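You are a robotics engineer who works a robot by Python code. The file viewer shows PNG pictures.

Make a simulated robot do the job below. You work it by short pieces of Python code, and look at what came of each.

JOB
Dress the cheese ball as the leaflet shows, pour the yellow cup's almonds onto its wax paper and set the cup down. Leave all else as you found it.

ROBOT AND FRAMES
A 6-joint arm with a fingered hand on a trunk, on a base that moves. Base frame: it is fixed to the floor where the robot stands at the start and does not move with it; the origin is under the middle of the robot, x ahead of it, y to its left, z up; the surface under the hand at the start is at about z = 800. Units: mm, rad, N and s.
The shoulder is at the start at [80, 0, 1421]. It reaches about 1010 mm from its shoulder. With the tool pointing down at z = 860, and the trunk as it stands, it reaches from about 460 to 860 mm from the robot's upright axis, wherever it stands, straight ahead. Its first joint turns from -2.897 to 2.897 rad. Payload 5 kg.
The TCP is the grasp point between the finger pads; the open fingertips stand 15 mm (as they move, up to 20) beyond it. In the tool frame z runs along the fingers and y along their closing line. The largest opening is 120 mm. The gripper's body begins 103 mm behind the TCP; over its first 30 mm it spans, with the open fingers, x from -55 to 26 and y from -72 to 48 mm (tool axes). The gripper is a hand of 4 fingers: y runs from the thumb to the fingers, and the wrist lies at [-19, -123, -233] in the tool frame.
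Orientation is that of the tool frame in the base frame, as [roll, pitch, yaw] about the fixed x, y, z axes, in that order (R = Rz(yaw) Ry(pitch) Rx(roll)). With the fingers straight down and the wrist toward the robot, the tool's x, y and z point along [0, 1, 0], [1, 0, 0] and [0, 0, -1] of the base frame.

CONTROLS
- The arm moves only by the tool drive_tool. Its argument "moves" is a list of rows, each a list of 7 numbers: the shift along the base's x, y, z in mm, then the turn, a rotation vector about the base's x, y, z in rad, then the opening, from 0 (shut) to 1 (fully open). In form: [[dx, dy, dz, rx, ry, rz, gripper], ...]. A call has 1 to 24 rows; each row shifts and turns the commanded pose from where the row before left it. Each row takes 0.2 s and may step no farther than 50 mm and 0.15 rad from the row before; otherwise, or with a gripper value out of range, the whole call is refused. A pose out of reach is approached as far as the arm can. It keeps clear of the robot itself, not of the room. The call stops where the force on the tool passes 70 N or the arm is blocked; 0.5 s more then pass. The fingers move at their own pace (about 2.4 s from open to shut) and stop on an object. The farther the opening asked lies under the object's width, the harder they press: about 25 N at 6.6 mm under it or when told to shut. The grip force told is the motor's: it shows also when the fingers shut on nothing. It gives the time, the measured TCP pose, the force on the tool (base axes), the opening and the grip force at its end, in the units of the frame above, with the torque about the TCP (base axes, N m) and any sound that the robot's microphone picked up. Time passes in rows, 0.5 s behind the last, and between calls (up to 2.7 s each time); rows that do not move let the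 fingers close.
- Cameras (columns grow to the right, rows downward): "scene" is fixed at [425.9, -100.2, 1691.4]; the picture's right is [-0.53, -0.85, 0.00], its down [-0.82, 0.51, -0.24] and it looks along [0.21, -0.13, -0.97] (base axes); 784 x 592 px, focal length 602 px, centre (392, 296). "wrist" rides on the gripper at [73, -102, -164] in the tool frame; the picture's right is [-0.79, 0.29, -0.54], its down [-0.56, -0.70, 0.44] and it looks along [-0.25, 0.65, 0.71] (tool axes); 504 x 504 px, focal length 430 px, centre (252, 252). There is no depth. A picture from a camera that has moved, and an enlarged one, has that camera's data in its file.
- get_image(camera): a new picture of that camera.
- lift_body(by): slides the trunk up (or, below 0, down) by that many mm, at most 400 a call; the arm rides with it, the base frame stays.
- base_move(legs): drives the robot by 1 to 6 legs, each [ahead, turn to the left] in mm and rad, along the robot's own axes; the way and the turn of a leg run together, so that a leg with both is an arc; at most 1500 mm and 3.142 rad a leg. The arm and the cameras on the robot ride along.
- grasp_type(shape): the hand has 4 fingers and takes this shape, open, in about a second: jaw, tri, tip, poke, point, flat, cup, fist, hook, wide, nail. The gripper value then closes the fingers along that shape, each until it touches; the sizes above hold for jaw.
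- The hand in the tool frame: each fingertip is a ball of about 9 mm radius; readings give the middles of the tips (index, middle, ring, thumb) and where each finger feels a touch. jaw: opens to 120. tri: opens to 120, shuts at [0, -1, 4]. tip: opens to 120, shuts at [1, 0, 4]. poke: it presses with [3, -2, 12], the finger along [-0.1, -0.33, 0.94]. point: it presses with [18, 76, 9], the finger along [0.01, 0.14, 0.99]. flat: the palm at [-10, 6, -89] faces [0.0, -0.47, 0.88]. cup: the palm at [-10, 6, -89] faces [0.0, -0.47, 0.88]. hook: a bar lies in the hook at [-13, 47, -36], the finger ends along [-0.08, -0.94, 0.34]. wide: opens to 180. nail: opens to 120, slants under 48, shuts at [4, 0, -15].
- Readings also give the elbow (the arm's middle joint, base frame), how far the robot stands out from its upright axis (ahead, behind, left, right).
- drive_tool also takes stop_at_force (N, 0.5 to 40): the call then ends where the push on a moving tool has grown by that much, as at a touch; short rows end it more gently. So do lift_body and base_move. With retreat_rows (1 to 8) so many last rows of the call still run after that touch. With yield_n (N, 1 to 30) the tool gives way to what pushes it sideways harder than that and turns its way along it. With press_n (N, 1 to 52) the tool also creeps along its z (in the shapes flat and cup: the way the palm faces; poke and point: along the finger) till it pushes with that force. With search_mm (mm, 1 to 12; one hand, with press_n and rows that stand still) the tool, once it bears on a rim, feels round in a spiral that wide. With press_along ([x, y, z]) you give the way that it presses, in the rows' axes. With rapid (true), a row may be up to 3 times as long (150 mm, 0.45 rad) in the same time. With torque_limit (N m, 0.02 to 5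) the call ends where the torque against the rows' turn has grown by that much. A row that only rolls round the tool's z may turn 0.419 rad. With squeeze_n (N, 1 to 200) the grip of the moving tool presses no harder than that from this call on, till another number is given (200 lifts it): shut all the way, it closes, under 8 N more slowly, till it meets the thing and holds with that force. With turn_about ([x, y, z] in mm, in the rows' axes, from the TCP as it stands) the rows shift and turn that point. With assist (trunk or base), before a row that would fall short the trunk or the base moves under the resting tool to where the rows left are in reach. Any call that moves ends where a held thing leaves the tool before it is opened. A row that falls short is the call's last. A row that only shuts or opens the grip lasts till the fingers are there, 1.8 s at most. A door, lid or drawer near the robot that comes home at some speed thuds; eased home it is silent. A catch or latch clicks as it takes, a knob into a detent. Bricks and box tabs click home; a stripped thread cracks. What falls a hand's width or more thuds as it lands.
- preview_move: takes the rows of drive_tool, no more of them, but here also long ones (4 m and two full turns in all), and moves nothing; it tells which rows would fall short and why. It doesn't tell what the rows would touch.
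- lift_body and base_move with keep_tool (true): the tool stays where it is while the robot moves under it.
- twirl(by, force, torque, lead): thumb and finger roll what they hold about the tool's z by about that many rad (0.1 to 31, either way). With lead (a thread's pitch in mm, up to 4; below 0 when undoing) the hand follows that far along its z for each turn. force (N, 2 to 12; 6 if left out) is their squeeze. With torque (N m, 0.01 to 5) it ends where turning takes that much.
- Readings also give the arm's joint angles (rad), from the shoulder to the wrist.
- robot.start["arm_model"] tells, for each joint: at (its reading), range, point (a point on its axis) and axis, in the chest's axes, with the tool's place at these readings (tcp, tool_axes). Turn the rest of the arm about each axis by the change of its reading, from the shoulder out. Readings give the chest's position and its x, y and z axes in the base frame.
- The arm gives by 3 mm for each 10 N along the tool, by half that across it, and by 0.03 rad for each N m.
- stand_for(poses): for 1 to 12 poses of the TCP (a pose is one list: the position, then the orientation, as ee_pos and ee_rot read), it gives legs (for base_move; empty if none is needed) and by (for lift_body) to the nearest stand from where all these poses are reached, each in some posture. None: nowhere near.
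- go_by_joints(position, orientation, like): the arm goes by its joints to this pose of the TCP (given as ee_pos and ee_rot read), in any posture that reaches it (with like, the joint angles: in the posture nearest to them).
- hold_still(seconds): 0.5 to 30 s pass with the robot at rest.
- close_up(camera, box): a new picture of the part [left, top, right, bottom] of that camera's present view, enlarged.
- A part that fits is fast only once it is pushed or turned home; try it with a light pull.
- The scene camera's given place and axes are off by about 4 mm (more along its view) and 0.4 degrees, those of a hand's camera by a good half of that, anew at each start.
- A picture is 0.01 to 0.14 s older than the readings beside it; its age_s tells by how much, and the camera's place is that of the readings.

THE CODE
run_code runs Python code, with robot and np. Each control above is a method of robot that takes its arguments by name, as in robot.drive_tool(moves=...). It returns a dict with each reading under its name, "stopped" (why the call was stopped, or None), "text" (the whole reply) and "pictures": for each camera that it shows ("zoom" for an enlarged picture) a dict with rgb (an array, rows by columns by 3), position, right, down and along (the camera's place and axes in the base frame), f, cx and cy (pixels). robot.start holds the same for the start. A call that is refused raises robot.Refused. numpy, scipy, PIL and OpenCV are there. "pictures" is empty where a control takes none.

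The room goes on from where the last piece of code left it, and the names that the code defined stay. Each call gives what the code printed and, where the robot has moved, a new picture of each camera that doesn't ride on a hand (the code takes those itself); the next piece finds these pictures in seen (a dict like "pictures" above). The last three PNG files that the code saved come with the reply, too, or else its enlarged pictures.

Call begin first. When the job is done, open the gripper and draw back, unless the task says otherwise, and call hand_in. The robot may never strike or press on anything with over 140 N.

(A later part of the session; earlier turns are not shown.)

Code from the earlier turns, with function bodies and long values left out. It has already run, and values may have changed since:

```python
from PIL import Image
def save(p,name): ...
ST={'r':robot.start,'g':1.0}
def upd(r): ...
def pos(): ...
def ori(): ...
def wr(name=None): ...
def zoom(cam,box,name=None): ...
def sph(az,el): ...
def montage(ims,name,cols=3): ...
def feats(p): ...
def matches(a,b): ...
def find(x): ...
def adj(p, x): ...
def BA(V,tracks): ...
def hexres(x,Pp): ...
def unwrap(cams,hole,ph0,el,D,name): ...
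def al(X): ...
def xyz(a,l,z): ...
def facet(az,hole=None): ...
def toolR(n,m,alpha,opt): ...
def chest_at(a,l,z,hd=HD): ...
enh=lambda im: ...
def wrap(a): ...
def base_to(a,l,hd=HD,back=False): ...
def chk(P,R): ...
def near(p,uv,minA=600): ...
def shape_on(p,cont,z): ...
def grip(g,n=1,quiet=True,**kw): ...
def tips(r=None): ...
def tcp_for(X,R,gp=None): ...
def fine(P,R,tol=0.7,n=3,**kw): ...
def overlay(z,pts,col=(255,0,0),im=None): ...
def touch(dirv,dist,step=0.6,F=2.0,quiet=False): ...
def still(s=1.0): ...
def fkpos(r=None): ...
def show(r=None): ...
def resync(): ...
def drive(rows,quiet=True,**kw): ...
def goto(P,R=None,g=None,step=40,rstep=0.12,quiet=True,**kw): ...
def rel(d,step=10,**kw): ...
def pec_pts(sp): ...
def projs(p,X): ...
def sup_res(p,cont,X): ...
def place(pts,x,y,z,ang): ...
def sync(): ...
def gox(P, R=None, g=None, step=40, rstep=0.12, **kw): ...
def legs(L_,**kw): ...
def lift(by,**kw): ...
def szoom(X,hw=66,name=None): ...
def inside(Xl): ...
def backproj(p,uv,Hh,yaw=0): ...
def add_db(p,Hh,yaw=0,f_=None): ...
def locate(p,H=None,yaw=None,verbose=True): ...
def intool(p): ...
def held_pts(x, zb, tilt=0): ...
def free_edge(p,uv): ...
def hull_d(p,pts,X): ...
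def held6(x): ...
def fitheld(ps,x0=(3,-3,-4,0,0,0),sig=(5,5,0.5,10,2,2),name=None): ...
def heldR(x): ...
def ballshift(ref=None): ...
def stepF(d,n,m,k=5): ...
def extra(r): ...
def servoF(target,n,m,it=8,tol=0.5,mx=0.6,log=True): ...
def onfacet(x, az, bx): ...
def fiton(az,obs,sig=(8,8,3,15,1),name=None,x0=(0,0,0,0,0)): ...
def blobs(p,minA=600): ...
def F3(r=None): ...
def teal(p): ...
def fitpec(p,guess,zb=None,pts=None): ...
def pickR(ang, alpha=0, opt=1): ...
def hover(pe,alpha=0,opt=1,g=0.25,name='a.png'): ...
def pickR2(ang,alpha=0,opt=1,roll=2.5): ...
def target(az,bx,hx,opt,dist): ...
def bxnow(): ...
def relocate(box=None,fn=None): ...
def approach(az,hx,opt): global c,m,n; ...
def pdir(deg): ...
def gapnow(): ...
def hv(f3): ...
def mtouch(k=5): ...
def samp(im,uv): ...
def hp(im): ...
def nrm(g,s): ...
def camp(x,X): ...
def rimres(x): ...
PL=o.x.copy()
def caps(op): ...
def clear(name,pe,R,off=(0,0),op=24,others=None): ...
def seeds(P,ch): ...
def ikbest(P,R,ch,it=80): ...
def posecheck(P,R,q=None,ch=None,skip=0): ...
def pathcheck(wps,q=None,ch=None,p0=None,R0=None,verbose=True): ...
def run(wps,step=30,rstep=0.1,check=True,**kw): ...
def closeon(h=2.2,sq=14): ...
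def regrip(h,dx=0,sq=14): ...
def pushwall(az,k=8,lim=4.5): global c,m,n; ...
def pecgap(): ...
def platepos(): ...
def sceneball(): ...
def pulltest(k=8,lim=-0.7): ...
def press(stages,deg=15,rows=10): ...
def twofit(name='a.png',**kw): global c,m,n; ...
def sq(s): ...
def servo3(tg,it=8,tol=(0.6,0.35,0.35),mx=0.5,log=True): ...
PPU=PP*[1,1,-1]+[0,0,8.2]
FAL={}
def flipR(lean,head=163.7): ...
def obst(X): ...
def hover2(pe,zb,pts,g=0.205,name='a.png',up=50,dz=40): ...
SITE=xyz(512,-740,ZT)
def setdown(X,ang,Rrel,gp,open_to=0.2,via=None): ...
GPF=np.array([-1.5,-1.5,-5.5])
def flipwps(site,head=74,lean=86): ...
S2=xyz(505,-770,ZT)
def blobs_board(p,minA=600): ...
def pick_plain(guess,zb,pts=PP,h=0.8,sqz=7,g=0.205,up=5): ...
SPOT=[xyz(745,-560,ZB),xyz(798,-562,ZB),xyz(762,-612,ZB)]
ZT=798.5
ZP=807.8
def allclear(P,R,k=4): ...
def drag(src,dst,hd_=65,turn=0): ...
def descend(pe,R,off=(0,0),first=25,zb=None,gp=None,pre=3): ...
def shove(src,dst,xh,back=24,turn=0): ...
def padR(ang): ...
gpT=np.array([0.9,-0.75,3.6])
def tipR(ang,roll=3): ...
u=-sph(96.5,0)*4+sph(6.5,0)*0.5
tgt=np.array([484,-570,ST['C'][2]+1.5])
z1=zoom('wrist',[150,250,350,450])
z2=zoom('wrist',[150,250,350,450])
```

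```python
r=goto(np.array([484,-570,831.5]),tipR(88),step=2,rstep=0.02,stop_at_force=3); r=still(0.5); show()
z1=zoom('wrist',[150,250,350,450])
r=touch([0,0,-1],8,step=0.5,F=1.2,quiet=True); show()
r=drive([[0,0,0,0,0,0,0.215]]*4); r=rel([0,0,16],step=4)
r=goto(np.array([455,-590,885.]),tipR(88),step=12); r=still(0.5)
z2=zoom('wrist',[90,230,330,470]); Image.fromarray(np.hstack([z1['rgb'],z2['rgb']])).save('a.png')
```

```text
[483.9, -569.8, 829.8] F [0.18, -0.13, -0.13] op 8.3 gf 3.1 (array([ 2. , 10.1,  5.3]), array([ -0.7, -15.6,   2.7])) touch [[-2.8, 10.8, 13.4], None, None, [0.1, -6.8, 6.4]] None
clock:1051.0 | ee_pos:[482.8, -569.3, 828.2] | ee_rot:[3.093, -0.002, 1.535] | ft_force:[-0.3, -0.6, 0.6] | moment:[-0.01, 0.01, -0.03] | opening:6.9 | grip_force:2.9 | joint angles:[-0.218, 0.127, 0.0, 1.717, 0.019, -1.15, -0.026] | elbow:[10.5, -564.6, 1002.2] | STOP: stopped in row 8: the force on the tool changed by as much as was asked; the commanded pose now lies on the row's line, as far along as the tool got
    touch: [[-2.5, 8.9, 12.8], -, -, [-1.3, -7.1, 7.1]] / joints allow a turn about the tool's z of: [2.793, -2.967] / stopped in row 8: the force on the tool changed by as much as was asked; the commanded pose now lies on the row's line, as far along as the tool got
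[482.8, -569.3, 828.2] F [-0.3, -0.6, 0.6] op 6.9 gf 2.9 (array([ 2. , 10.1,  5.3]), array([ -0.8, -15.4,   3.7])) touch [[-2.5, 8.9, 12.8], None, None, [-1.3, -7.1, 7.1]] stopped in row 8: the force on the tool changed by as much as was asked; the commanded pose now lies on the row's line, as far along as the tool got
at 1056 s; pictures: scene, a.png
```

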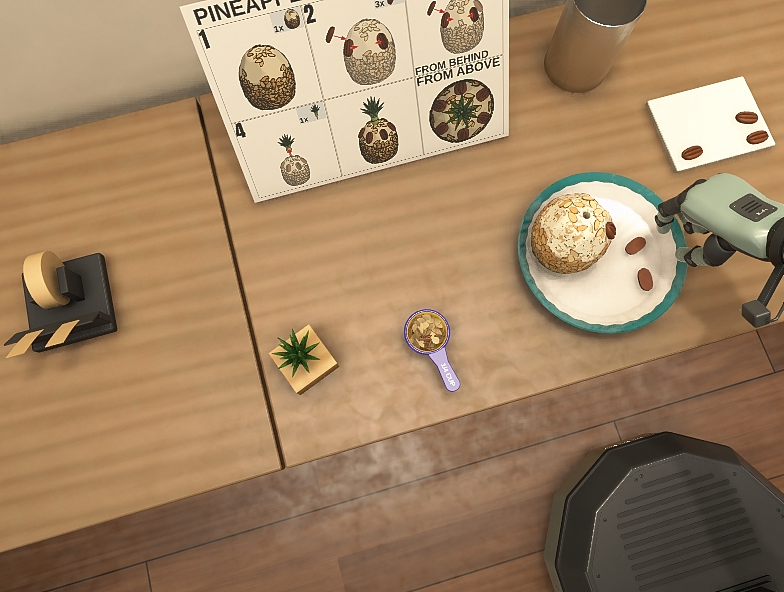

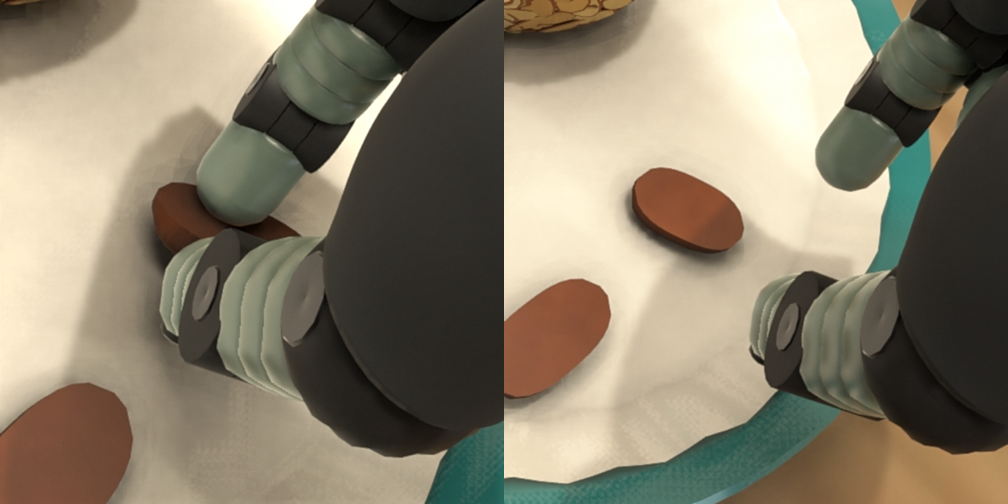

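```python
z=zoom('wrist',[50,250,300,500],'a.png')
for k,g in [('F2',[482,-571,88]),('F3',[433,-557,148])]:
    pe,e=fitpec(z,np.array(g,float),ZP,PPU); print(k,pe,e,'r',np.linalg.norm(pe[:2]-PL[:2])); FAL[k]=pe
pe=FAL['F3']; R=tipR(pe[2]-90-18); P=tcp_for(np.r_[pe[:2],ZP+12.5]+sph(27,0)*1.5,R,gpT)
R2=tipR(pe[2]-90-18+5); P2=P+[21,6,1.5]
print(pathcheck([(np.r_[P[:2],890],R),(P+[0,0,16],R),(P,R),(P2,R2)]))
```

```text
F2 [ 486.036 -575.793   94.928] 0.16578418933890934 r 58.61207235307369
F3 [ 435.3   -555.271  155.583] 0.1268428713562088 r 76.25722863130514
 wp [ 436. -556.  890.] ok True margin 0.44 minJ2 0.08 jump 0.12 (50, 'iDIP', 'ball') [-0.48  0.12  0.    1.91 -0.55 -1.57  0.81]
 wp [ 436. -556.  840.] ok True margin 0.48 minJ2 0.09 jump 0.04 (26, 'tIP', 'plate') [-0.48  0.09  0.    1.8  -0.55 -1.45  0.88]
 wp [ 436. -556.  824.] ok True margin 0.60 minJ2 0.08 jump 0.04 (13, 'tIP', 'plate') [-0.48  0.08  0.    1.76 -0.55 -1.41  0.91]
 wp [ 457. -550.  825.] ok True margin 0.65 minJ2 0.12 jump 0.09 (25, 'tIP', 'plate') [-0.46  0.12  0.    1.72 -0.51 -1.36  0.82]
True
at 1056 s; pictures: a.png
```

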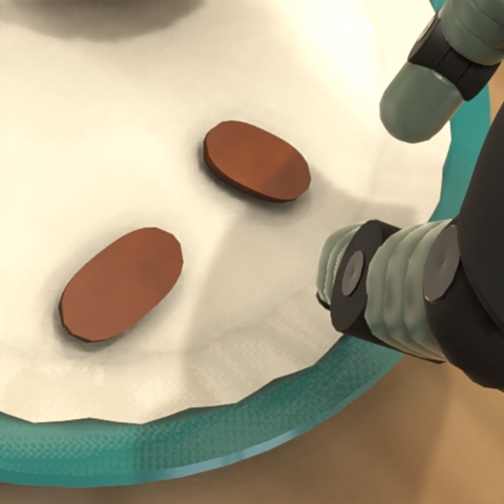

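```python
R=tipR(6); P=tcp_for(np.r_[pe[:2],ZP+12.5],R,gpT)
R2=tipR(42); P2=np.array([452,-542,P[2]+4])
print(pathcheck([(np.r_[P[:2],890],R),(P+[0,0,16],R),(P,R),(P2,R2)]))
grip(0.26)
run([(np.r_[P[:2],885],R),(P+[0,0,14],R)],step=15,rstep=0.08); r=gox(P+[0,0,11],R,step=2); r=still(0.5); show()
z1=zoom('wrist',[150,250,350,450])
r=touch([0,0,-1],16,step=0.6,F=1.8,quiet=True); r=still(0.5); show()
z2=zoom('wrist',[150,250,350,450]); Image.fromarray(np.hstack([z1['rgb'],z2['rgb']])).save('a.png')
```

```text
wp [ 434. -556.  890.] ok True margin 0.04 minJ2 0.09 jump 0.12 (49, 'tIP', 'ball') [-0.56  0.33  0.    1.62 -0.76 -1.97  1.44]
 wp [ 434. -556.  840.] ok True margin 0.07 minJ2 0.31 jump 0.04 (30, 'iDIP', 'plate') [-0.56  0.31  0.    1.51 -0.72 -1.87  1.54]
 wp [ 434. -556.  824.] ok True margin 0.18 minJ2 0.30 jump 0.04 (17, 'iDIP', 'plate') [-0.56  0.3   0.    1.47 -0.71 -1.83  1.57]
 wp [ 452. -542.  828.] ok True margin 0.22 minJ2 0.15 jump 0.08 (21, 'iDIP', 'plate') [-0.52  0.15  0.    1.68 -0.61 -1.48  1.02]
True
 wp [ 434. -556.  885.] ok True margin 0.05 minJ2 0.08 jump 0.12 (48, 'tIP', 'ball') [-0.56  0.33  0.    1.61 -0.75 -1.96  1.45]
 wp [ 434. -556.  838.] ok True margin 0.10 minJ2 0.30 jump 0.06 (28, 'iDIP', 'plate') [-0.56  0.3   0.    1.5  -0.72 -1.86  1.55]
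[436.3, -555.8, 835.9] F [0.12, 0.25, -0.11] op 31.4 gf 0.1 (array([ 0.7, 23.6,  5. ]), array([ -0.5, -25.9,   3.7])) touch None None
clock:1067.7 | ee_pos:[434.6, -555.4, 824.7] | ee_rot:[3.091, 0.005, 0.103] | ft_force:[-0.1, -0.6, 0.0] | moment:[0.04, -0.01, 0.01] | opening:31.4 | grip_force:0.1 | joint angles:[-0.552, 0.305, 0.0, 1.466, -0.712, -1.836, 1.567] | elbow:[72.6, -517.3, 1024.6] | STOP: stopped in row 20: the force on the tool changed by as much as was asked; the commanded pose now lies on the row's line, as far along as the tool got
    touch: [-, -, -, [4.0, -30.0, 14.2]] / joints allow a turn about the tool's z of: [0.349, -3.491] / stopped in row 20: the force on the tool changed by as much as was asked; the commanded pose now lies on the row's line, as far along as the tool got
[435.7, -554.5, 825.8] F [-0.07, -0.18, 2.25] op 28.6 gf 0.1 (array([ 0.7, 23.6,  5. ]), array([  0.8, -24.9,   3.8])) touch [None, None, None, [4.3, -29.9, 16.6]] None
at 1068 s; pictures: scene, a.png
```

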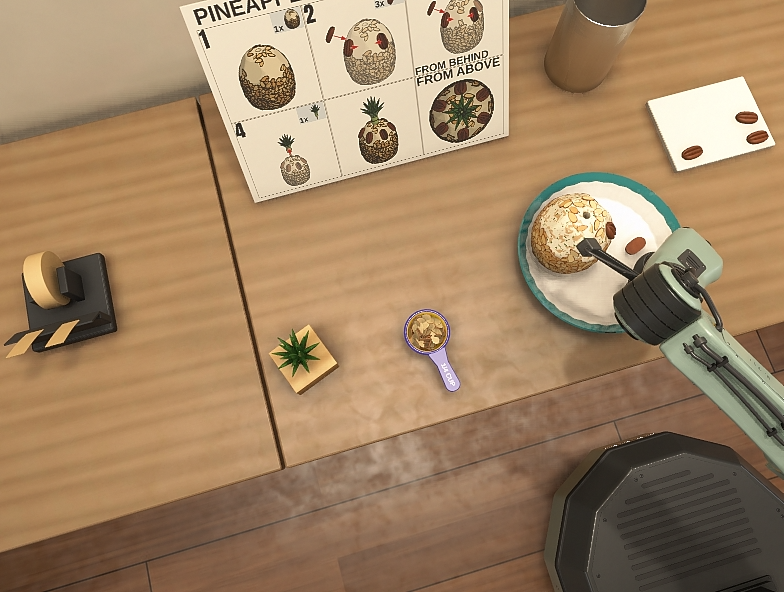

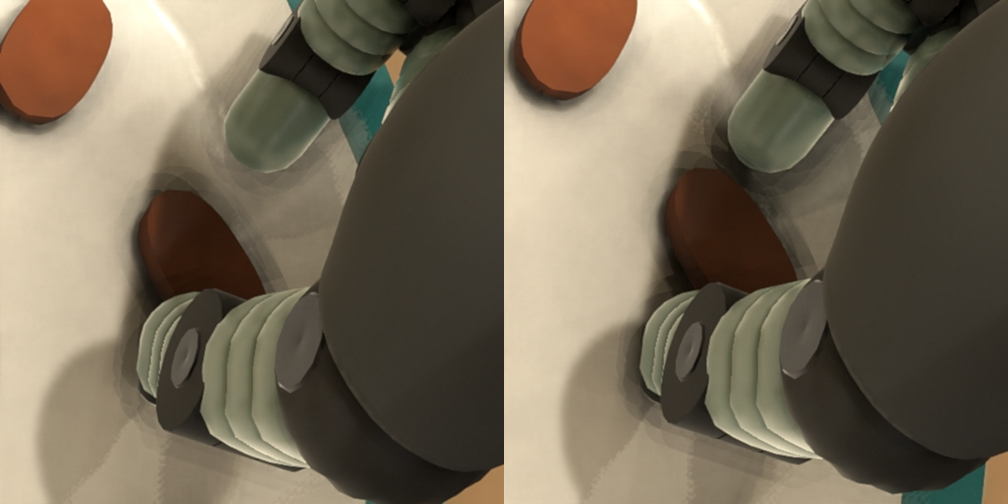

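```python
r=drive([[0,0,0,0,0,0,0.0]]*10,squeeze_n=2.5); r=still(0.5); show()
z1=zoom('wrist',[150,250,350,450])
r=rel([0,0,3],step=1); r=still(0.5); show()
r=goto(np.array([453,-542,ST['C'][2]+1]),tipR(42),step=2,rstep=0.05); r=still(0.5); show()
z2=zoom('wrist',[150,250,350,450]); Image.fromarray(np.hstack([z1['rgb'],z2['rgb']])).save('a.png')
```

```text
[435.7, -554.6, 825.3] F [0.79, -0.37, 0.61] op 17.1 gf 2.7 (array([ 2.3, 14.2,  5.1]), array([  0.7, -17.9,   2.6])) touch [[1.1, 9.2, 7.7], None, None, [-2.6, -11.3, 6.8]] None
[434.6, -556.2, 827.4] F [0.36, 0.07, 0.53] op 15.4 gf 2.5 (array([ 1.2, 13.6,  5. ]), array([ -0.1, -16.3,   3.1])) touch None None
clock:1074.0 | ee_pos:[435.9, -554.1, 827.9] | ee_rot:[3.088, 0.005, 0.19] | ft_force:[0.4, -0.5, 2.7] | moment:[0.01, -0.01, 0.01] | opening:4.7 | grip_force:2.0 | joint angles:[-0.557, 0.279, 0.0, 1.511, -0.719, -1.796, 1.491] | elbow:[65.3, -519.4, 1018.0] | STOP: stopped in row 4: the held thing left the tool; the commanded pose is now the measured one
    touch: [[1.2, 8.9, 11.9], -, -, [-0.7, -10.0, 11.1]] / joints allow a turn about the tool's z of: [0.349, -3.491] / stopped in row 4: the held thing left the tool; the commanded pose is now the measured one
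[435.8, -554.1, 828.2] F [0.0, -0.16, 2.48] op 5.4 gf 2.1 (array([2.6, 7.3, 4.6]), array([ -0.5, -12.3,   2.5])) touch [[1.6, 7.9, 12.4], None, None, [0.0, -9.9, 12.3]] None
at 1074 s; pictures: scene, a.png
```

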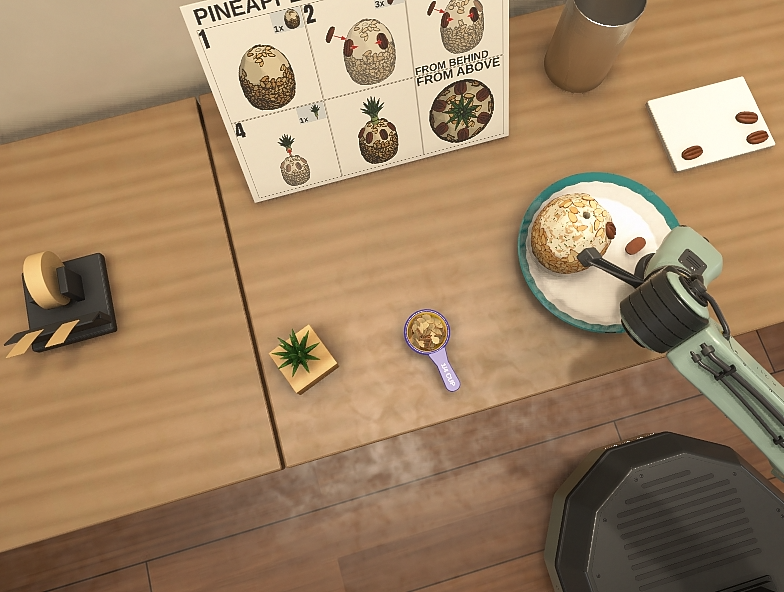

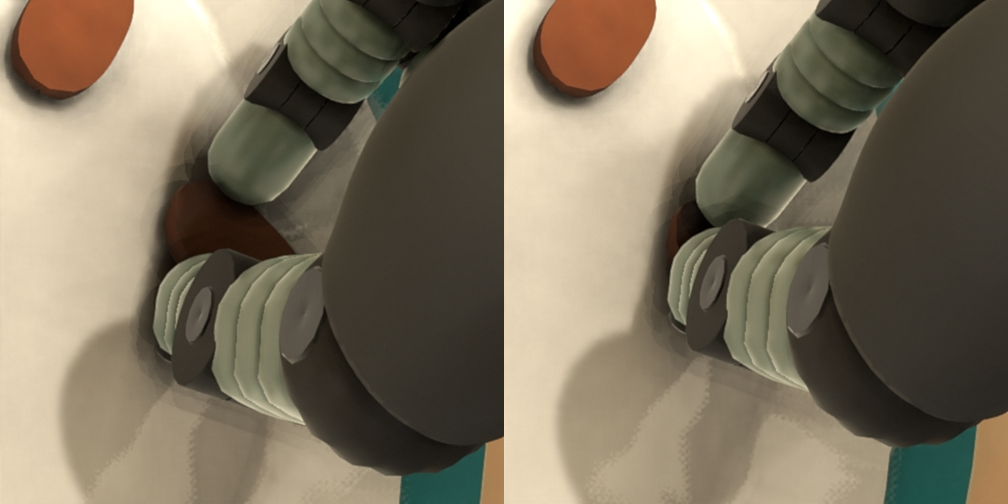

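```python
r=drive([[0,0,0,0,0,0,0.23]]*3); r=still(1); z1=zoom('wrist',[150,250,350,450])
r=touch([0,0,-1],8,step=0.5,F=1.5,quiet=True); r=still(0.5); show()
r=drive([[0,0,0,0,0,0,0.13]]*8,squeeze_n=2.5); r=still(0.5); show()
r=goto(np.array([453,-542,ST['C'][2]+0.3]),tipR(40),step=1.5,rstep=0.04); r=still(0.5); show()
z2=zoom('wrist',[150,250,350,450]); Image.fromarray(np.hstack([z1['rgb'],z2['rgb']])).save('a.png')
```

```text
clock:1079.2 | ee_pos:[436.2, -553.7, 824.2] | ee_rot:[3.088, 0.005, 0.192] | ft_force:[0.0, 0.2, -0.2] | moment:[0.02, 0.01, 0.04] | opening:25.7 | grip_force:0.1 | joint angles:[-0.557, 0.279, 0.0, 1.501, -0.716, -1.789, 1.496] | elbow:[65.3, -519.4, 1018.0] | STOP: stopped in row 9: the force on the tool changed by as much as was asked; the commanded pose now lies on the row's line, as far along as the tool got
    touch: [-, -, -, [3.6, -28.2, 15.8]] / joints allow a turn about the tool's z of: [0.524, -3.491] / stopped in row 9: the force on the tool changed by as much as was asked; the commanded pose now lies on the row's line, as far along as the tool got
[436.2, -553.7, 824.2] F [0.09, 0.2, 0.05] op 25.7 gf 0.0 (array([ 0.8, 22.6,  5.1]), array([ -0.2, -23.4,   4. ])) touch [None, None, None, [4.2, -28.4, 15.2]] None
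[436.2, -553.7, 824.6] F [0.13, -0.17, 1.58] op 13.2 gf 0.7 (array([ 1.3, 14.1,  5. ]), array([  0.1, -18.2,   3.2])) touch [[0.0, 8.4, 10.0], None, None, [-0.4, -10.8, 8.3]] None
[454.2, -540.6, 824.6] F [-0.38, -0.14, 0.25] op 13.2 gf 0.7 (array([ 1.3, 14.1,  5. ]), array([  0.4, -18.3,   3.3])) touch [[-0.1, 7.3, 8.2], None, None, None] None
at 1086 s; pictures: scene, a.png
```

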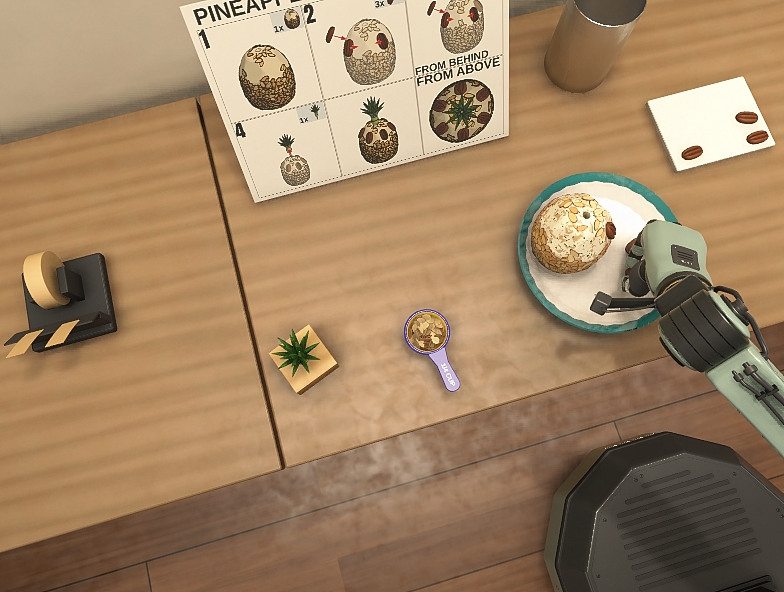

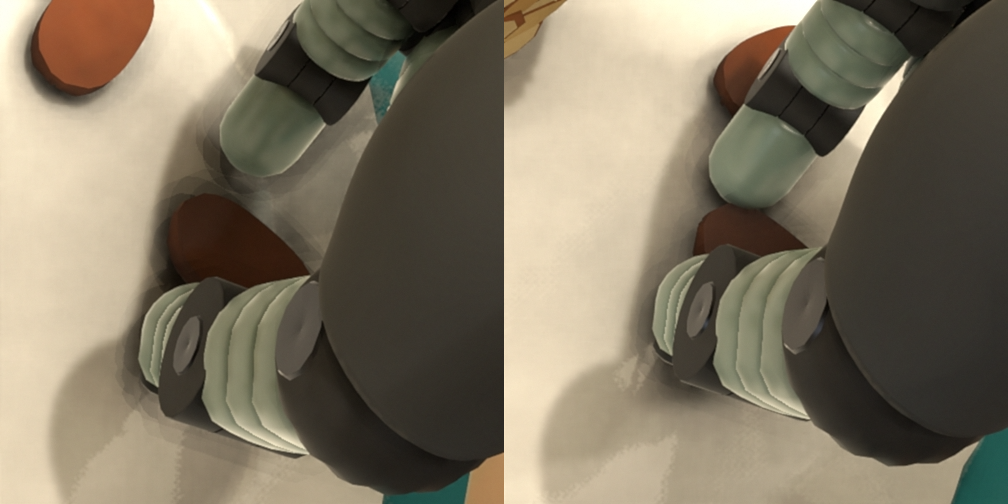

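```python
r=drive([[0,0,0,0,0,0,0.21]]*3); r=rel([0,0,16],step=4)
run([(np.array([435,-570,900.]),pickR(60))],step=12)
r=upd(robot.grasp_type(shape='nail')); resync(); grip(0.205); r=still(0.5); show()
z=zoom('wrist',[50,220,300,470],'a.png')
for k,g in [('F2',[485,-575,93]),('F3',[449,-545,35])]:
    pe,e=fitpec(z,np.array(g,float),ZP,PPU); print(k,pe,e,'r',np.linalg.norm(pe[:2]-PL[:2])); FAL[k]=pe
    R=pickR2(pe[2],6,-1,1.5); P=tcp_for(np.r_[pe[:2],ZP],R,GPF); print(posecheck(P,R),posecheck(P+[0,0,30],R),posecheck(P+[0,0,60],R))
```

```text
wp [ 435. -570.  900.] ok True margin 0.47 minJ2 0.11 jump 0.13 (44, 'iDIP', 'ball') [-0.37  0.11  0.    1.98 -0.35 -1.54  0.52]
[433.9, -570.5, 901.0] F [0.23, 0.14, 0.02] op 25.3 gf 0.2 (array([  4.1,  21.7, -15.4]), array([  2. , -21.8, -16.9])) touch None None
F2 [ 485.449 -577.72    93.685] 0.12169579884399505 r 60.62638424868492
(5, 'tIP', 'plate') (19, 'iPIP', 'ball') (22, 'iDIP', 'ball')
F3 [ 446.138 -549.756   33.787] 0.16724582320542183 r 64.09842900160783
(6, 'ring', 'plate') (31, 'ring', 'plate') (55, 'tIP', 'ball')
at 1095 s; pictures: scene, a.png
```

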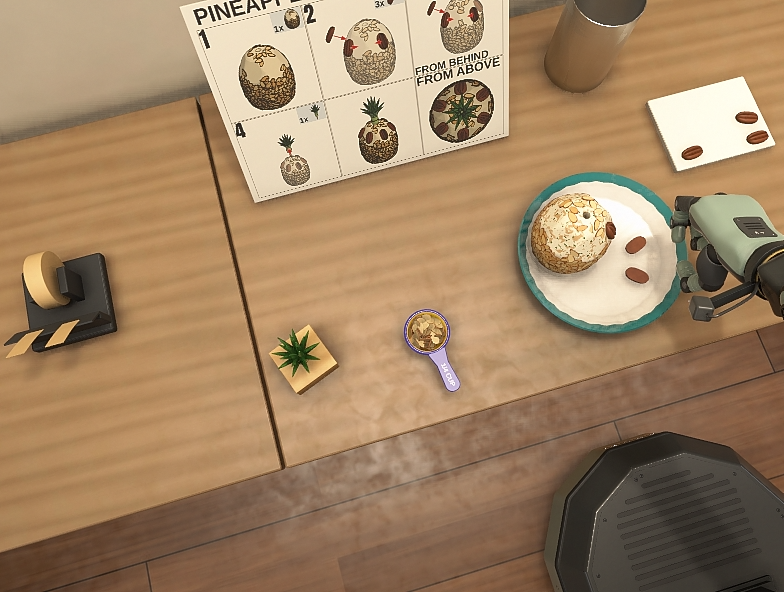

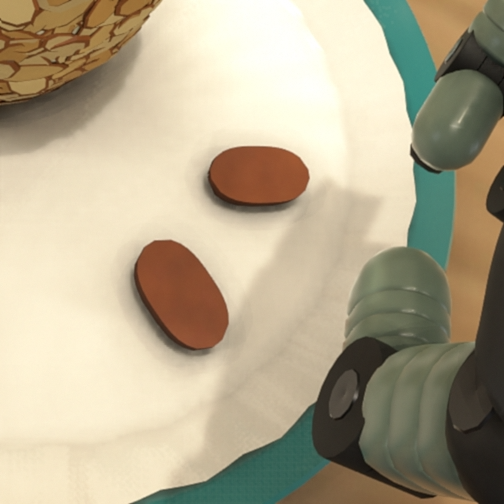

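```python
pe=hover2(FAL['F3'],ZP,PPU,g=0.22,up=20,dz=45); Rt=pickR2(pe[2],2,-1,1.5)
print(posecheck(tcp_for(np.r_[pe[:2],ZP],Rt,GPF),Rt))
descend(pe,Rt,zb=ZP,gp=GPF)
z=zoom('wrist',[150,250,350,450],'b.png')
```

```text
wp [ 424. -557.  868.] ok True margin 0.32 minJ2 0.11 jump 0.11 (52, 'tIP', 'plate') [-0.5   0.16  0.    1.82 -0.6  -1.69  1.04]
 wp [ 424. -557.  848.] ok True margin 0.37 minJ2 0.14 jump 0.05 (34, 'tIP', 'plate') [-0.5   0.14  0.    1.78 -0.6  -1.64  1.07]
pecan [ 445.885 -551.755   33.696] 0.16213764130339037
(6, 'tIP', 'plate')
clock:1101.7 | ee_pos:[449.7, -552.1, 809.4] | ee_rot:[3.116, -0.041, 0.585] | ft_force:[0.1, -0.7, -0.2] | moment:[-0.01, -0.01, 0.0] | opening:26.1 | grip_force:0.0 | joint angles:[-0.501, 0.164, 0.0, 1.621, -0.607, -1.494, 1.176] | elbow:[23.2, -539.3, 1002.9] | STOP: stopped in row 6: the force on the tool changed by as much as was asked; the commanded pose now lies on the row's line, as far along as the tool got
    joints allow a turn about the tool's z of: [1.047, -3.84] / stopped in row 6: the force on the tool changed by as much as was asked; the commanded pose now lies on the row's line, as far along as the tool got
[449.8, -551.9, 809.5] F [0.14, -0.06, 0.11] op 26.1 gf 0.1 (array([  4.1,  21.7, -15.4]), array([  3.8, -23.9, -15.9])) touch None None
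tool point z 814.8937430005608
at 1103 s; pictures: scene, a.png, b.png
```

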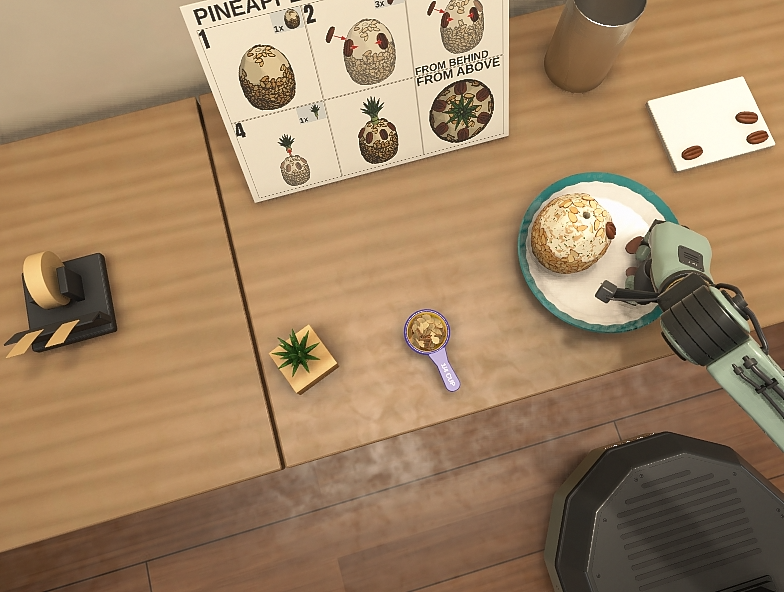

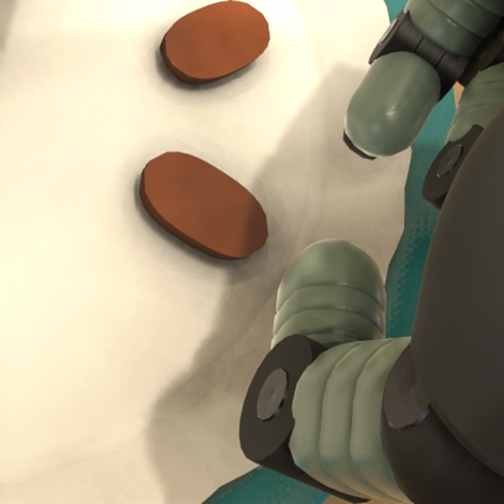

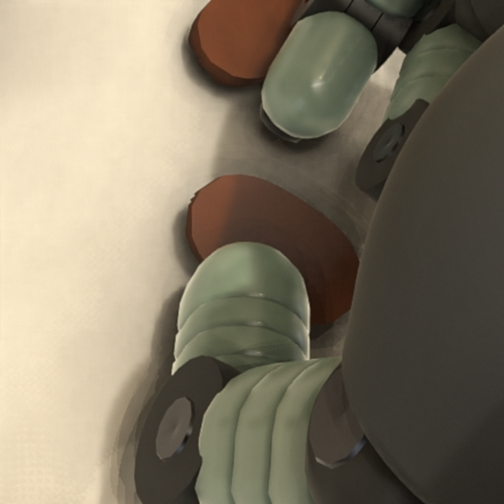

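```python
r=rel(ori().apply([0,-2,0])*[1,1,0],step=1)
r=touch([0,0,-1],10,step=0.4,F=2.2,quiet=True); r=still(1); show(); print('tool point z',(pos()+ori().apply(GPF))[2])
z=zoom('wrist',[150,250,350,450],'b.png')
```

```text
clock:1109.1 | ee_pos:[448.4, -551.2, 802.7] | ee_rot:[3.116, -0.041, 0.585] | ft_force:[-0.5, -0.2, 0.8] | moment:[0.01, 0.0, 0.01] | opening:27.6 | grip_force:0.0 | joint angles:[-0.504, 0.159, 0.0, 1.607, -0.609, -1.478, 1.192] | elbow:[19.7, -534.9, 1003.2] | STOP: stopped in row 24: the force on the tool changed by as much as was asked; the commanded pose now lies on the row's line, as far along as the tool got
    touch: [-, -, -, [2.4, -23.8, -6.3]] / joints allow a turn about the tool's z of: [1.222, -4.014] / stopped in row 24: the force on the tool changed by as much as was asked; the commanded pose now lies on the row's line, as far along as the tool got
[448.5, -551.2, 803.0] F [0.29, -0.5, 1.44] op 27.3 gf 0.2 (array([  4. ,  23.4, -14.9]), array([  3.9, -22.9, -16.2])) touch [None, None, None, [1.1, -21.5, -5.9]] None
tool point z 808.3970098370852
at 1110 s; pictures: scene, b.png
```

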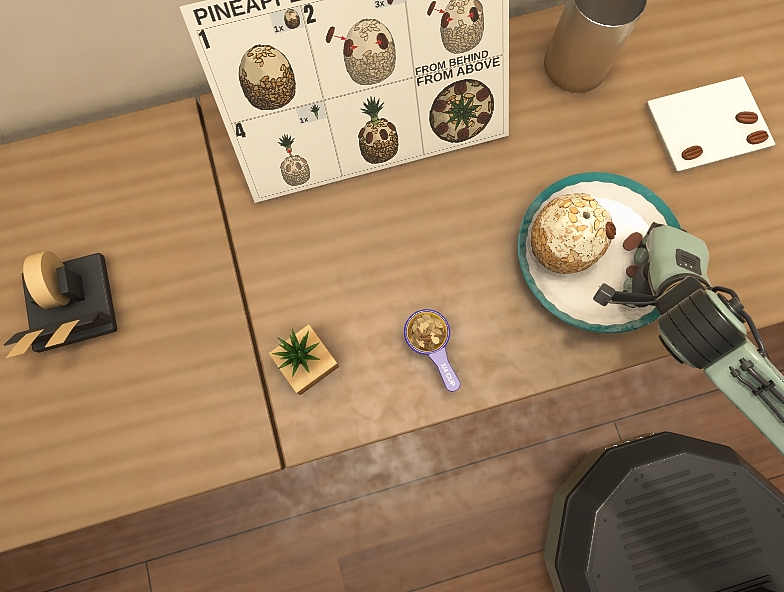

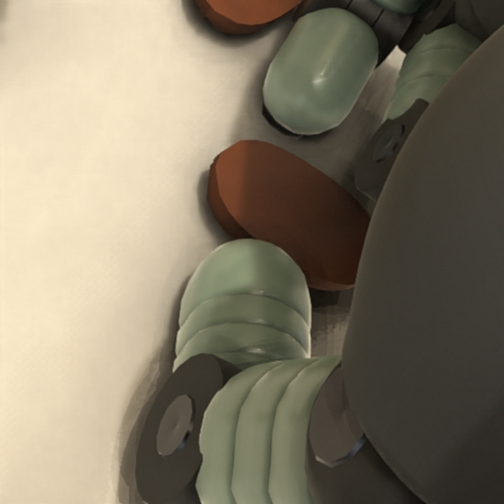

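```python
r=rel(ori().apply([-2,0,0])*[1,1,0]+[0,0,0.3],step=1)
z1,z2=closeon(0.8,7); Image.fromarray(np.hstack([z1['rgb'],z2['rgb']])).save('a.png')
```

```text
[446.9, -550.6, 802.3] F [-0.21, 0.4, 0.13] op 12.9 gf 7.1 (array([  4.6,  13.6, -15.5]), array([  2.6, -18.7, -17.4])) touch [[4.0, 7.0, -15.2], None, None, [3.2, -11.5, -14.4]] None
[446.9, -550.6, 802.3] F [-0.56, 0.41, 0.71] op 12.9 gf 7.0 (array([  4.6,  13.6, -15.5]), array([  2.6, -18.7, -17.4])) touch [[4.6, 7.1, -15.0], None, None, [2.7, -11.5, -13.2]] None
[447.1, -552.4, 812.2] F [0.22, 0.01, -0.16] op 12.9 gf 7.1 (array([  4.6,  13.6, -15.5]), array([  2.6, -18.7, -17.4])) touch [[3.2, 7.3, -14.6], None, None, [2.3, -10.5, -14.4]] None
at 1118 s; pictures: scene, a.png
```

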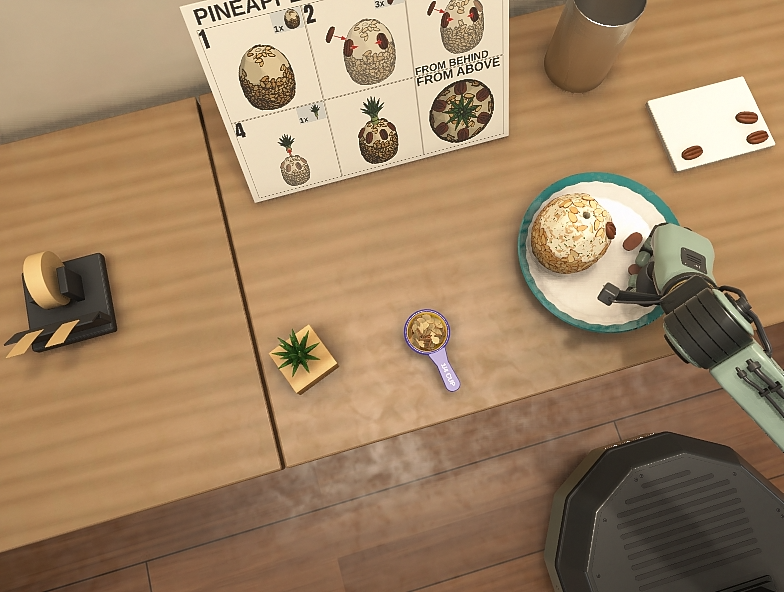

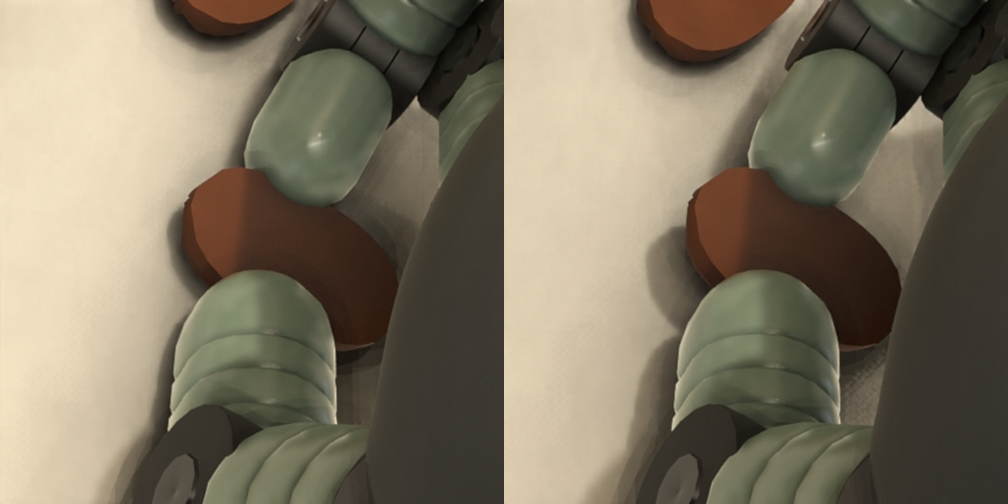

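```python
print(SITE,S2,SPOT)
run([(ST['C']+[-8,-6,50],None),(np.array([420,-600,900.]),pickR2(60,2,-1,1.5))],step=12)
r=legs([[-53,0]]); resync(); print(al([*ST['r']['robot x, y, heading'][:2],0]))
Rrel=pickR(0).inv()*pickR2(0,2,-1,1.5)
setdown(SITE,74,Rrel,np.array([1.5,-1.5,-5.5]),open_to=0.22)
pe=hover2(np.r_[SITE[:2],74],ZT,PPU,up=3,g=0.22)
```

```text
[ 283.727 -853.957  800.   ] [ 268.588 -880.787  800.   ] [array([ 557.882, -746.588,  811.612]), array([ 608.19 , -763.383,  811.612]), array([ 559.604, -801.269,  811.612])]
 wp [ 439. -558.  863.] ok True margin 0.38 minJ2 0.15 jump 0.05 (28, 'ring', 'plate') [-0.49  0.16  0.    1.79 -0.61 -1.62  1.08]
 wp [ 420. -600.  900.] ok True margin 0.42 minJ2 0.05 jump 0.13 (55, 'tIP', 'plate') [-0.28  0.05  0.    2.04 -0.29 -1.48  0.47]
base [ -49.069 -556.542    0.   ] -15.928226704636888 None
[ -49.069 -556.542    0.   ]
 wp [ 370. -587.  899.] ok True margin 0.52 minJ2 0.05 jump 0.00 (78, 'iDIP', 'plate') [-0.28  0.05  0.    2.04 -0.3  -1.48  0.47]
 wp [ 285. -856.  874.] ok True margin 0.49 minJ2 0.00 jump 0.08 (78, 'iDIP', 'plate') [ 0.54  0.12  0.    1.88  0.36 -1.42 -0.48]
 wp [ 285. -856.  806.] ok True margin 0.65 minJ2 0.08 jump 0.06 (19, 'tIP', 'table') [ 0.54  0.08  0.    1.72  0.37 -1.24 -0.55]
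clock:1132.1 | ee_pos:[284.8, -856.2, 793.9] | ee_rot:[3.115, -0.035, 1.296] | ft_force:[-0.1, -1.5, 0.9] | moment:[0.0, 0.04, 0.01] | opening:13.4 | grip_force:6.9 | joint angles:[0.543, 0.082, 0.0, 1.679, 0.382, -1.201, -0.569] | elbow:[-80.2, -597.8, 994.3] | STOP: stopped in row 24: the force on the tool changed by as much as was asked; the commanded pose now lies on the row's line, as far along as the tool got
    touch: [[4.8, 8.4, -15.5], -, -, [3.1, -11.0, -13.6]] / joints allow a turn about the tool's z of: [2.443, -2.618] / stopped in row 24: the force on the tool changed by as much as was asked; the commanded pose now lies on the row's line, as far along as the tool got
tool point z 799.4073176134173
 wp [ 271. -873.  837.] ok True margin 0.67 minJ2 0.10 jump 0.05 (36, 'iDIP', 'table') [ 0.57  0.11  0.    1.78  0.34 -1.34 -0.55]
 wp [ 271. -873.  834.] ok True margin 0.67 minJ2 0.11 jump 0.01 (47, 'iDIP', 'table') [ 0.57  0.11  0.    1.78  0.34 -1.33 -0.55]
pecan [ 288.129 -856.108   72.613] 0.3410973218689836
at 1137 s; pictures: scene, a.png
```

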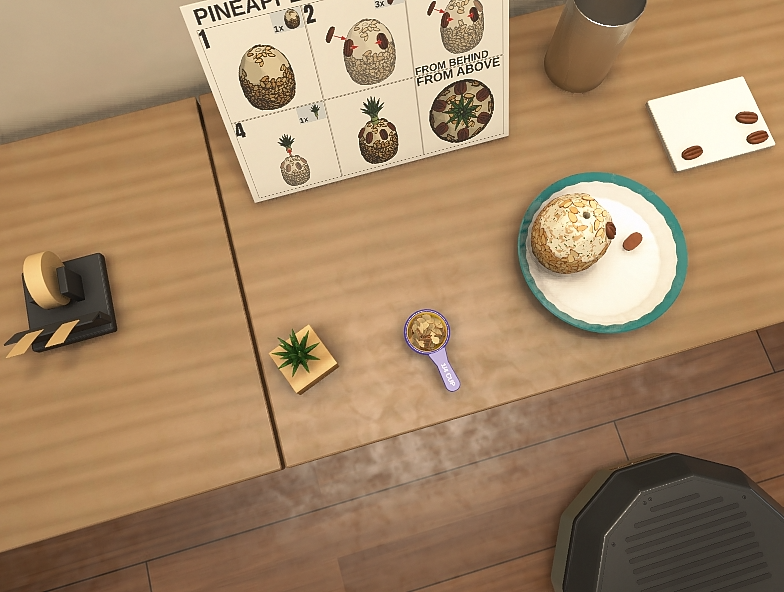

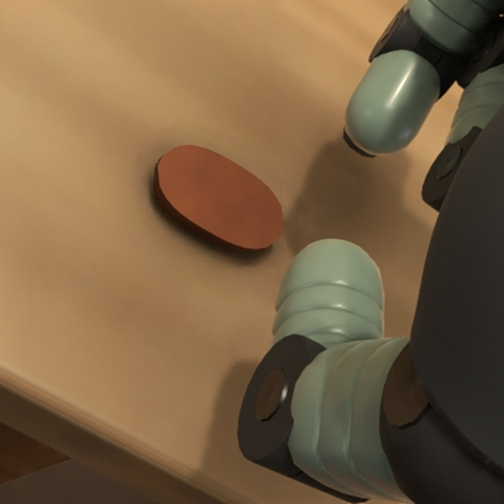

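```python
Rt=pickR2(pe[2],30,-1,1.5); descend(pe,Rt,off=(-7,0),zb=ZT,gp=GPF)
z0=zoom('wrist',[170,250,330,410])
```

```text
clock:1141.4 | ee_pos:[288.8, -860.1, 803.0] | ee_rot:[3.116, -0.524, 1.269] | ft_force:[0.7, 0.5, 0.1] | moment:[-0.01, 0.02, 0.0] | opening:26.5 | grip_force:0.0 | joint angles:[0.726, 0.243, 0.0, 1.381, 0.794, -1.384, -0.572] | elbow:[-54.7, -655.7, 1015.1] | STOP: stopped in row 5: the force on the tool changed by as much as was asked; the commanded pose now lies on the row's line, as far along as the tool got
    joints allow a turn about the tool's z of: [2.269, -1.047] / stopped in row 5: the force on the tool changed by as much as was asked; the commanded pose now lies on the row's line, as far along as the tool got
[288.9, -860.1, 803.0] F [-0.08, 0.41, 0.2] op 26.5 gf 0.0 (array([  4.4,  22.5, -14.3]), array([  3.1, -23.1, -16.8])) touch None None
tool point z 806.9767208816019
at 1142 s; pictures: scene, 1321_zoom.png
```

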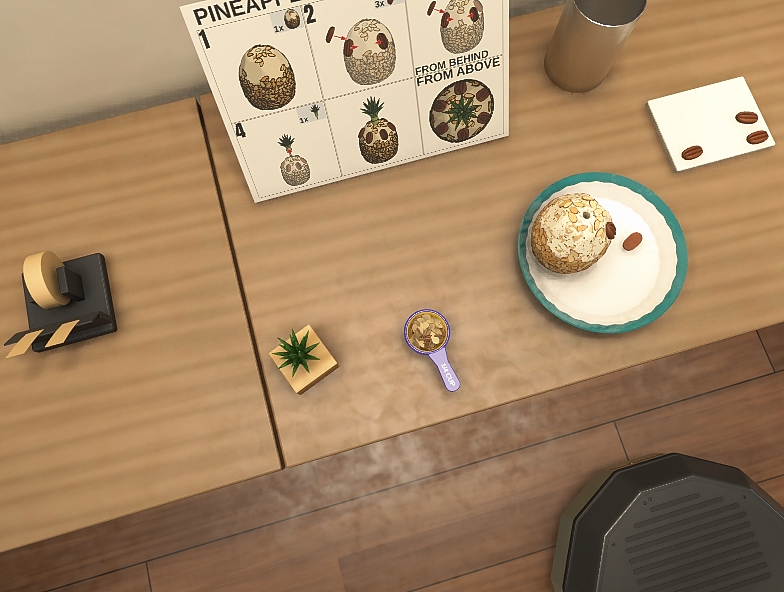

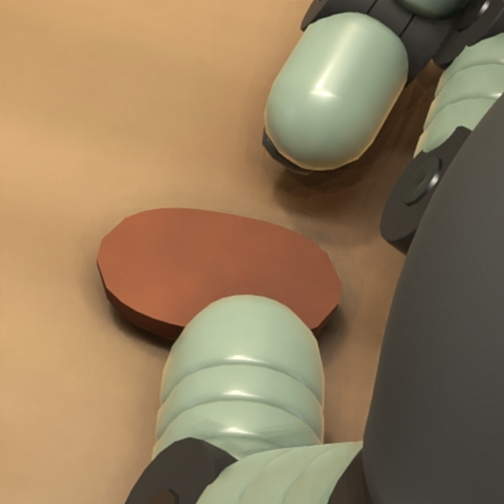

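```python
tz=(pos()+ori().apply(GPF))[2]
if tz<ZT+2.5:
    z1,z2=closeon(1.0,7); Image.fromarray(np.hstack([z0['rgb'],z1['rgb'],z2['rgb']])).save('a.png')
else:
    print('not down',tz); save(z0,'a.png')
```

```text
not down 806.9767208816019
at 1142 s; pictures: a.png
```

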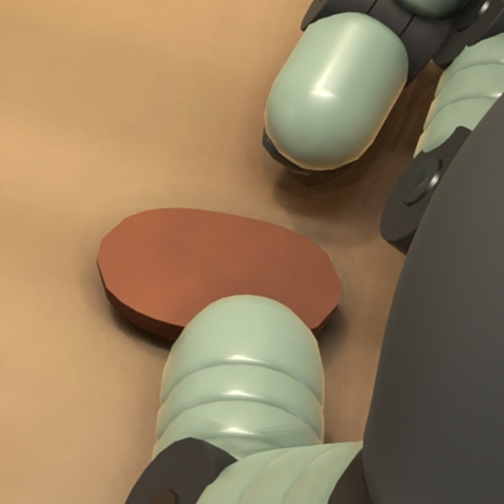

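```python
def landon(gp,zb,F=2.0,tries=3):
    for i in range(tries):
        tz=(pos()+ori().apply(gp))[2]; Fm=np.array(ST['r'].get('mean force',ST['r']['ft_force']))
        if tz<zb+1.5 or Fm[2]>1.0: break
        r=touch([0,0,-1],min(tz-zb+3,9.5),step=0.4,F=F,quiet=True); r=still(1); show()
    tz=(pos()+ori().apply(gp))[2]; print('tool point z',tz); return tz
tz=landon(GPF,ZT)
if tz<ZT+2.8:
    z1,z2=closeon(1.0,7); Image.fromarray(np.hstack([z1['rgb'],z2['rgb']])).save('a.png')
```

```text
clock:1147.5 | ee_pos:[289.3, -860.4, 796.0] | ee_rot:[3.116, -0.525, 1.268] | ft_force:[0.8, 0.2, 1.7] | moment:[-0.03, 0.06, 0.02] | opening:26.3 | grip_force:0.0 | joint angles:[0.726, 0.246, 0.0, 1.356, 0.796, -1.368, -0.586] | elbow:[-58.1, -658.4, 1011.2] | STOP: stopped in row 23: the force on the tool changed by as much as was asked; the commanded pose now lies on the row's line, as far along as the tool got
    touch: [-, -, -, [-3.6, -25.9, -7.2]] / joints allow a turn about the tool's z of: [2.793, -1.047] / stopped in row 23: the force on the tool changed by as much as was asked; the commanded pose now lies on the row's line, as far along as the tool got
[289.2, -860.3, 795.9] F [0.72, 0.28, 1.58] op 26.7 gf 0.0 (array([  4.4,  22.5, -14.3]), array([  2.5, -22.7, -16.6])) touch [None, None, None, [-2.9, -25.6, -6.7]] None
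tool point z 799.8726883528744
[289.2, -860.4, 795.9] F [-0.18, -0.09, 0.56] op 13.9 gf 2.8 (array([  4.7,  15.2, -14.7]), array([  2.8, -18.7, -16.9])) touch [[4.2, 8.0, -11.8], None, None, [3.1, -10.4, -13.3]] None
[289.2, -860.4, 795.9] F [0.15, -0.32, 0.39] op 13.9 gf 3.4 (array([  4.7,  15.2, -14.7]), array([  2.8, -18.7, -16.9])) touch [[3.5, 8.1, -12.9], None, None, [2.5, -11.2, -12.3]] None
[289.0, -861.6, 806.2] F [-0.09, 0.24, -0.36] op 13.8 gf 3.3 (array([  4.7,  15.2, -14.7]), array([  2.8, -18.7, -16.9])) touch [[4.0, 8.3, -12.7], None, None, [3.4, -11.6, -13.6]] None
at 1155 s; pictures: scene, a.png
```

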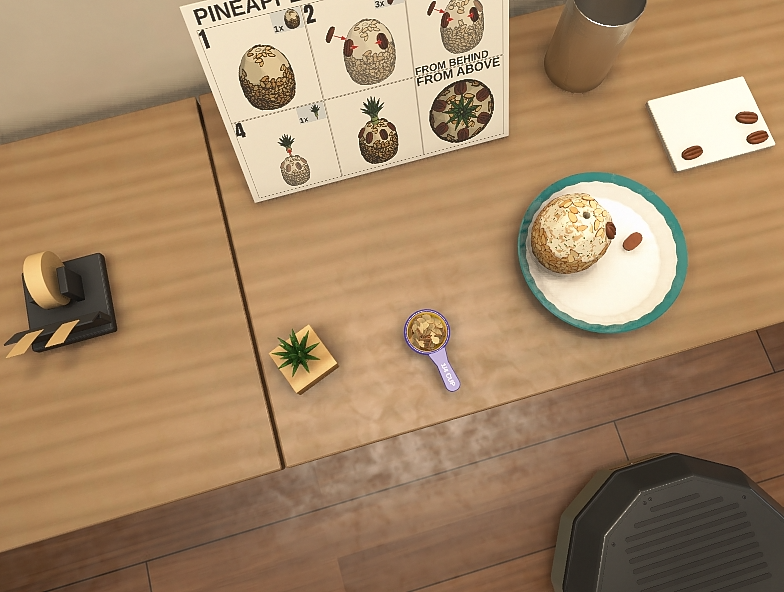

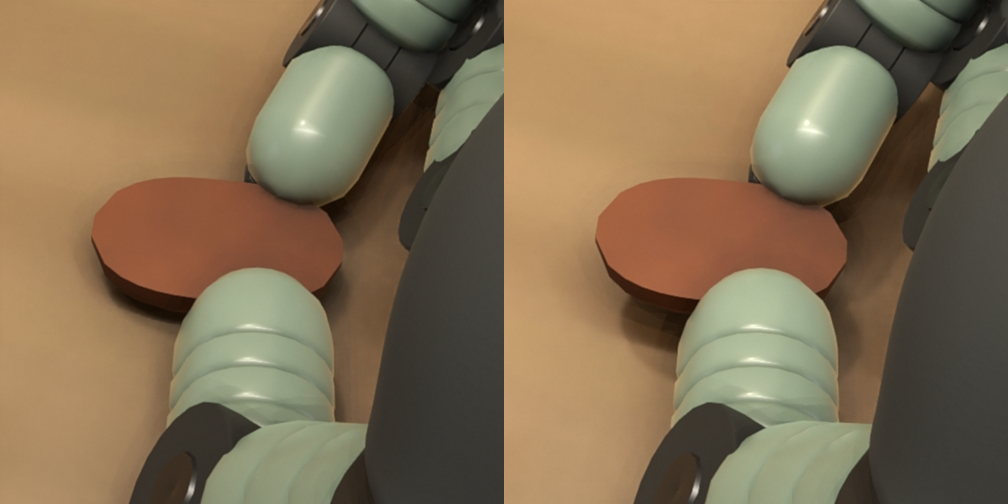

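```python
run(flipwps(S2),step=15,rstep=0.08); r=still(0.5); show(); z1=zoom('wrist',[150,230,350,430])
r=touch([0,0,-1],10,step=0.6,F=1.8,quiet=True); r=still(0.5); show()
z2=zoom('wrist',[150,230,350,430]); Image.fromarray(np.hstack([z1['rgb'],z2['rgb']])).save('a.png')
```

```text
wp [ 289. -861.  877.] ok True margin 0.47 minJ2 0.24 jump 0.07 (38, 'ring', 'table') [ 0.73  0.25  0.    1.58  0.78 -1.53 -0.42]
 wp [ 264. -902.  890.] ok True margin 0.48 minJ2 0.06 jump 0.09 (90, 'tIP', 'table') [ 0.41  0.06  0.    1.97 -0.07 -1.27 -0.56]
 wp [ 270. -883.  884.] ok True margin 0.60 minJ2 -0.07 jump 0.15 (23, 'cam', 'table') [-0.05 -0.05  0.    1.52 -1.57 -0.97  0.12]
 wp [ 270. -883.  832.] ok True margin 1.03 minJ2 -0.04 jump 0.07 (11, 'palm', 'table') [-0.05 -0.01  0.    1.32 -1.68 -0.98  0.32]
clock:1158.2 | ee_pos:[275.0, -885.5, 882.7] | ee_rot:[3.13, 0.058, 1.28] | ft_force:[0.0, -0.3, 0.1] | moment:[-0.01, 0.02, 0.02] | opening:0.0 | grip_force:0.0 | joint angles:[0.555, 0.145, 0.0, 1.881, 0.284, -1.428, -0.518] | elbow:[-62.6, -617.3, 1003.2] | STOP: stopped in row 9: the held thing left the tool; the commanded pose is now the measured one
    joints allow a turn about the tool's z of: [1.92, -1.222] / heard: thud / stopped in row 9: the held thing left the tool; the commanded pose is now the measured one
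Traceback (most recent call last):
  File "code130", line 1, in <module>
    run(flipwps(S2),step=15,rstep=0.08); r=still(0.5); show(); z1=zoom('wrist',[150,230,350,430])
    ~~~^^^^^^^^^^^^^^^^^^^^^^^^^^^^^^^^
  File "code68", line 42, in run
    assert not r['stopped'] and 'out of reach' not in r['text'],'stopped'
           ^^^^^^^^^^^^^^^^^^^^^^^^^^^^^^^^^^^^^^^^^^^^^^^^^^^^
AssertionError: stopped
at 1158 s; pictures: scene
```

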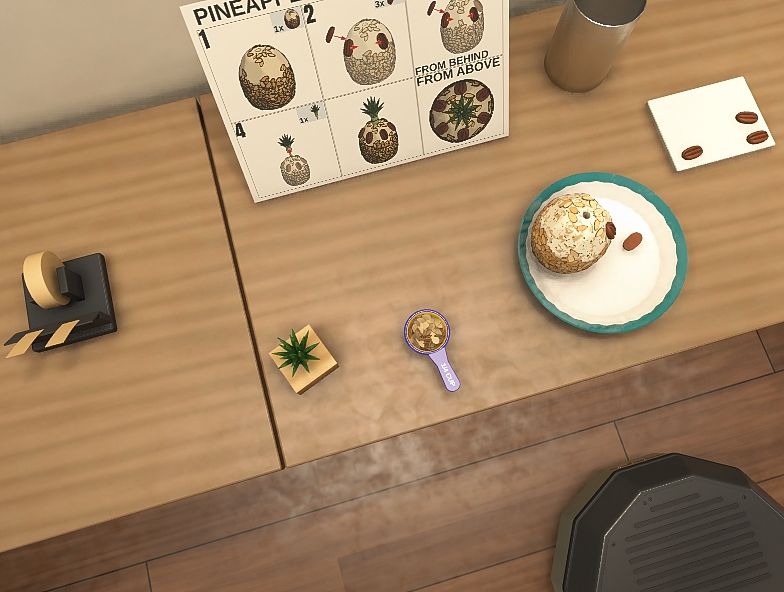

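```python
grip(0.3); r=still(1); w=wr('a.png')
```

```text
at 1160 s; pictures: scene, a.png
```

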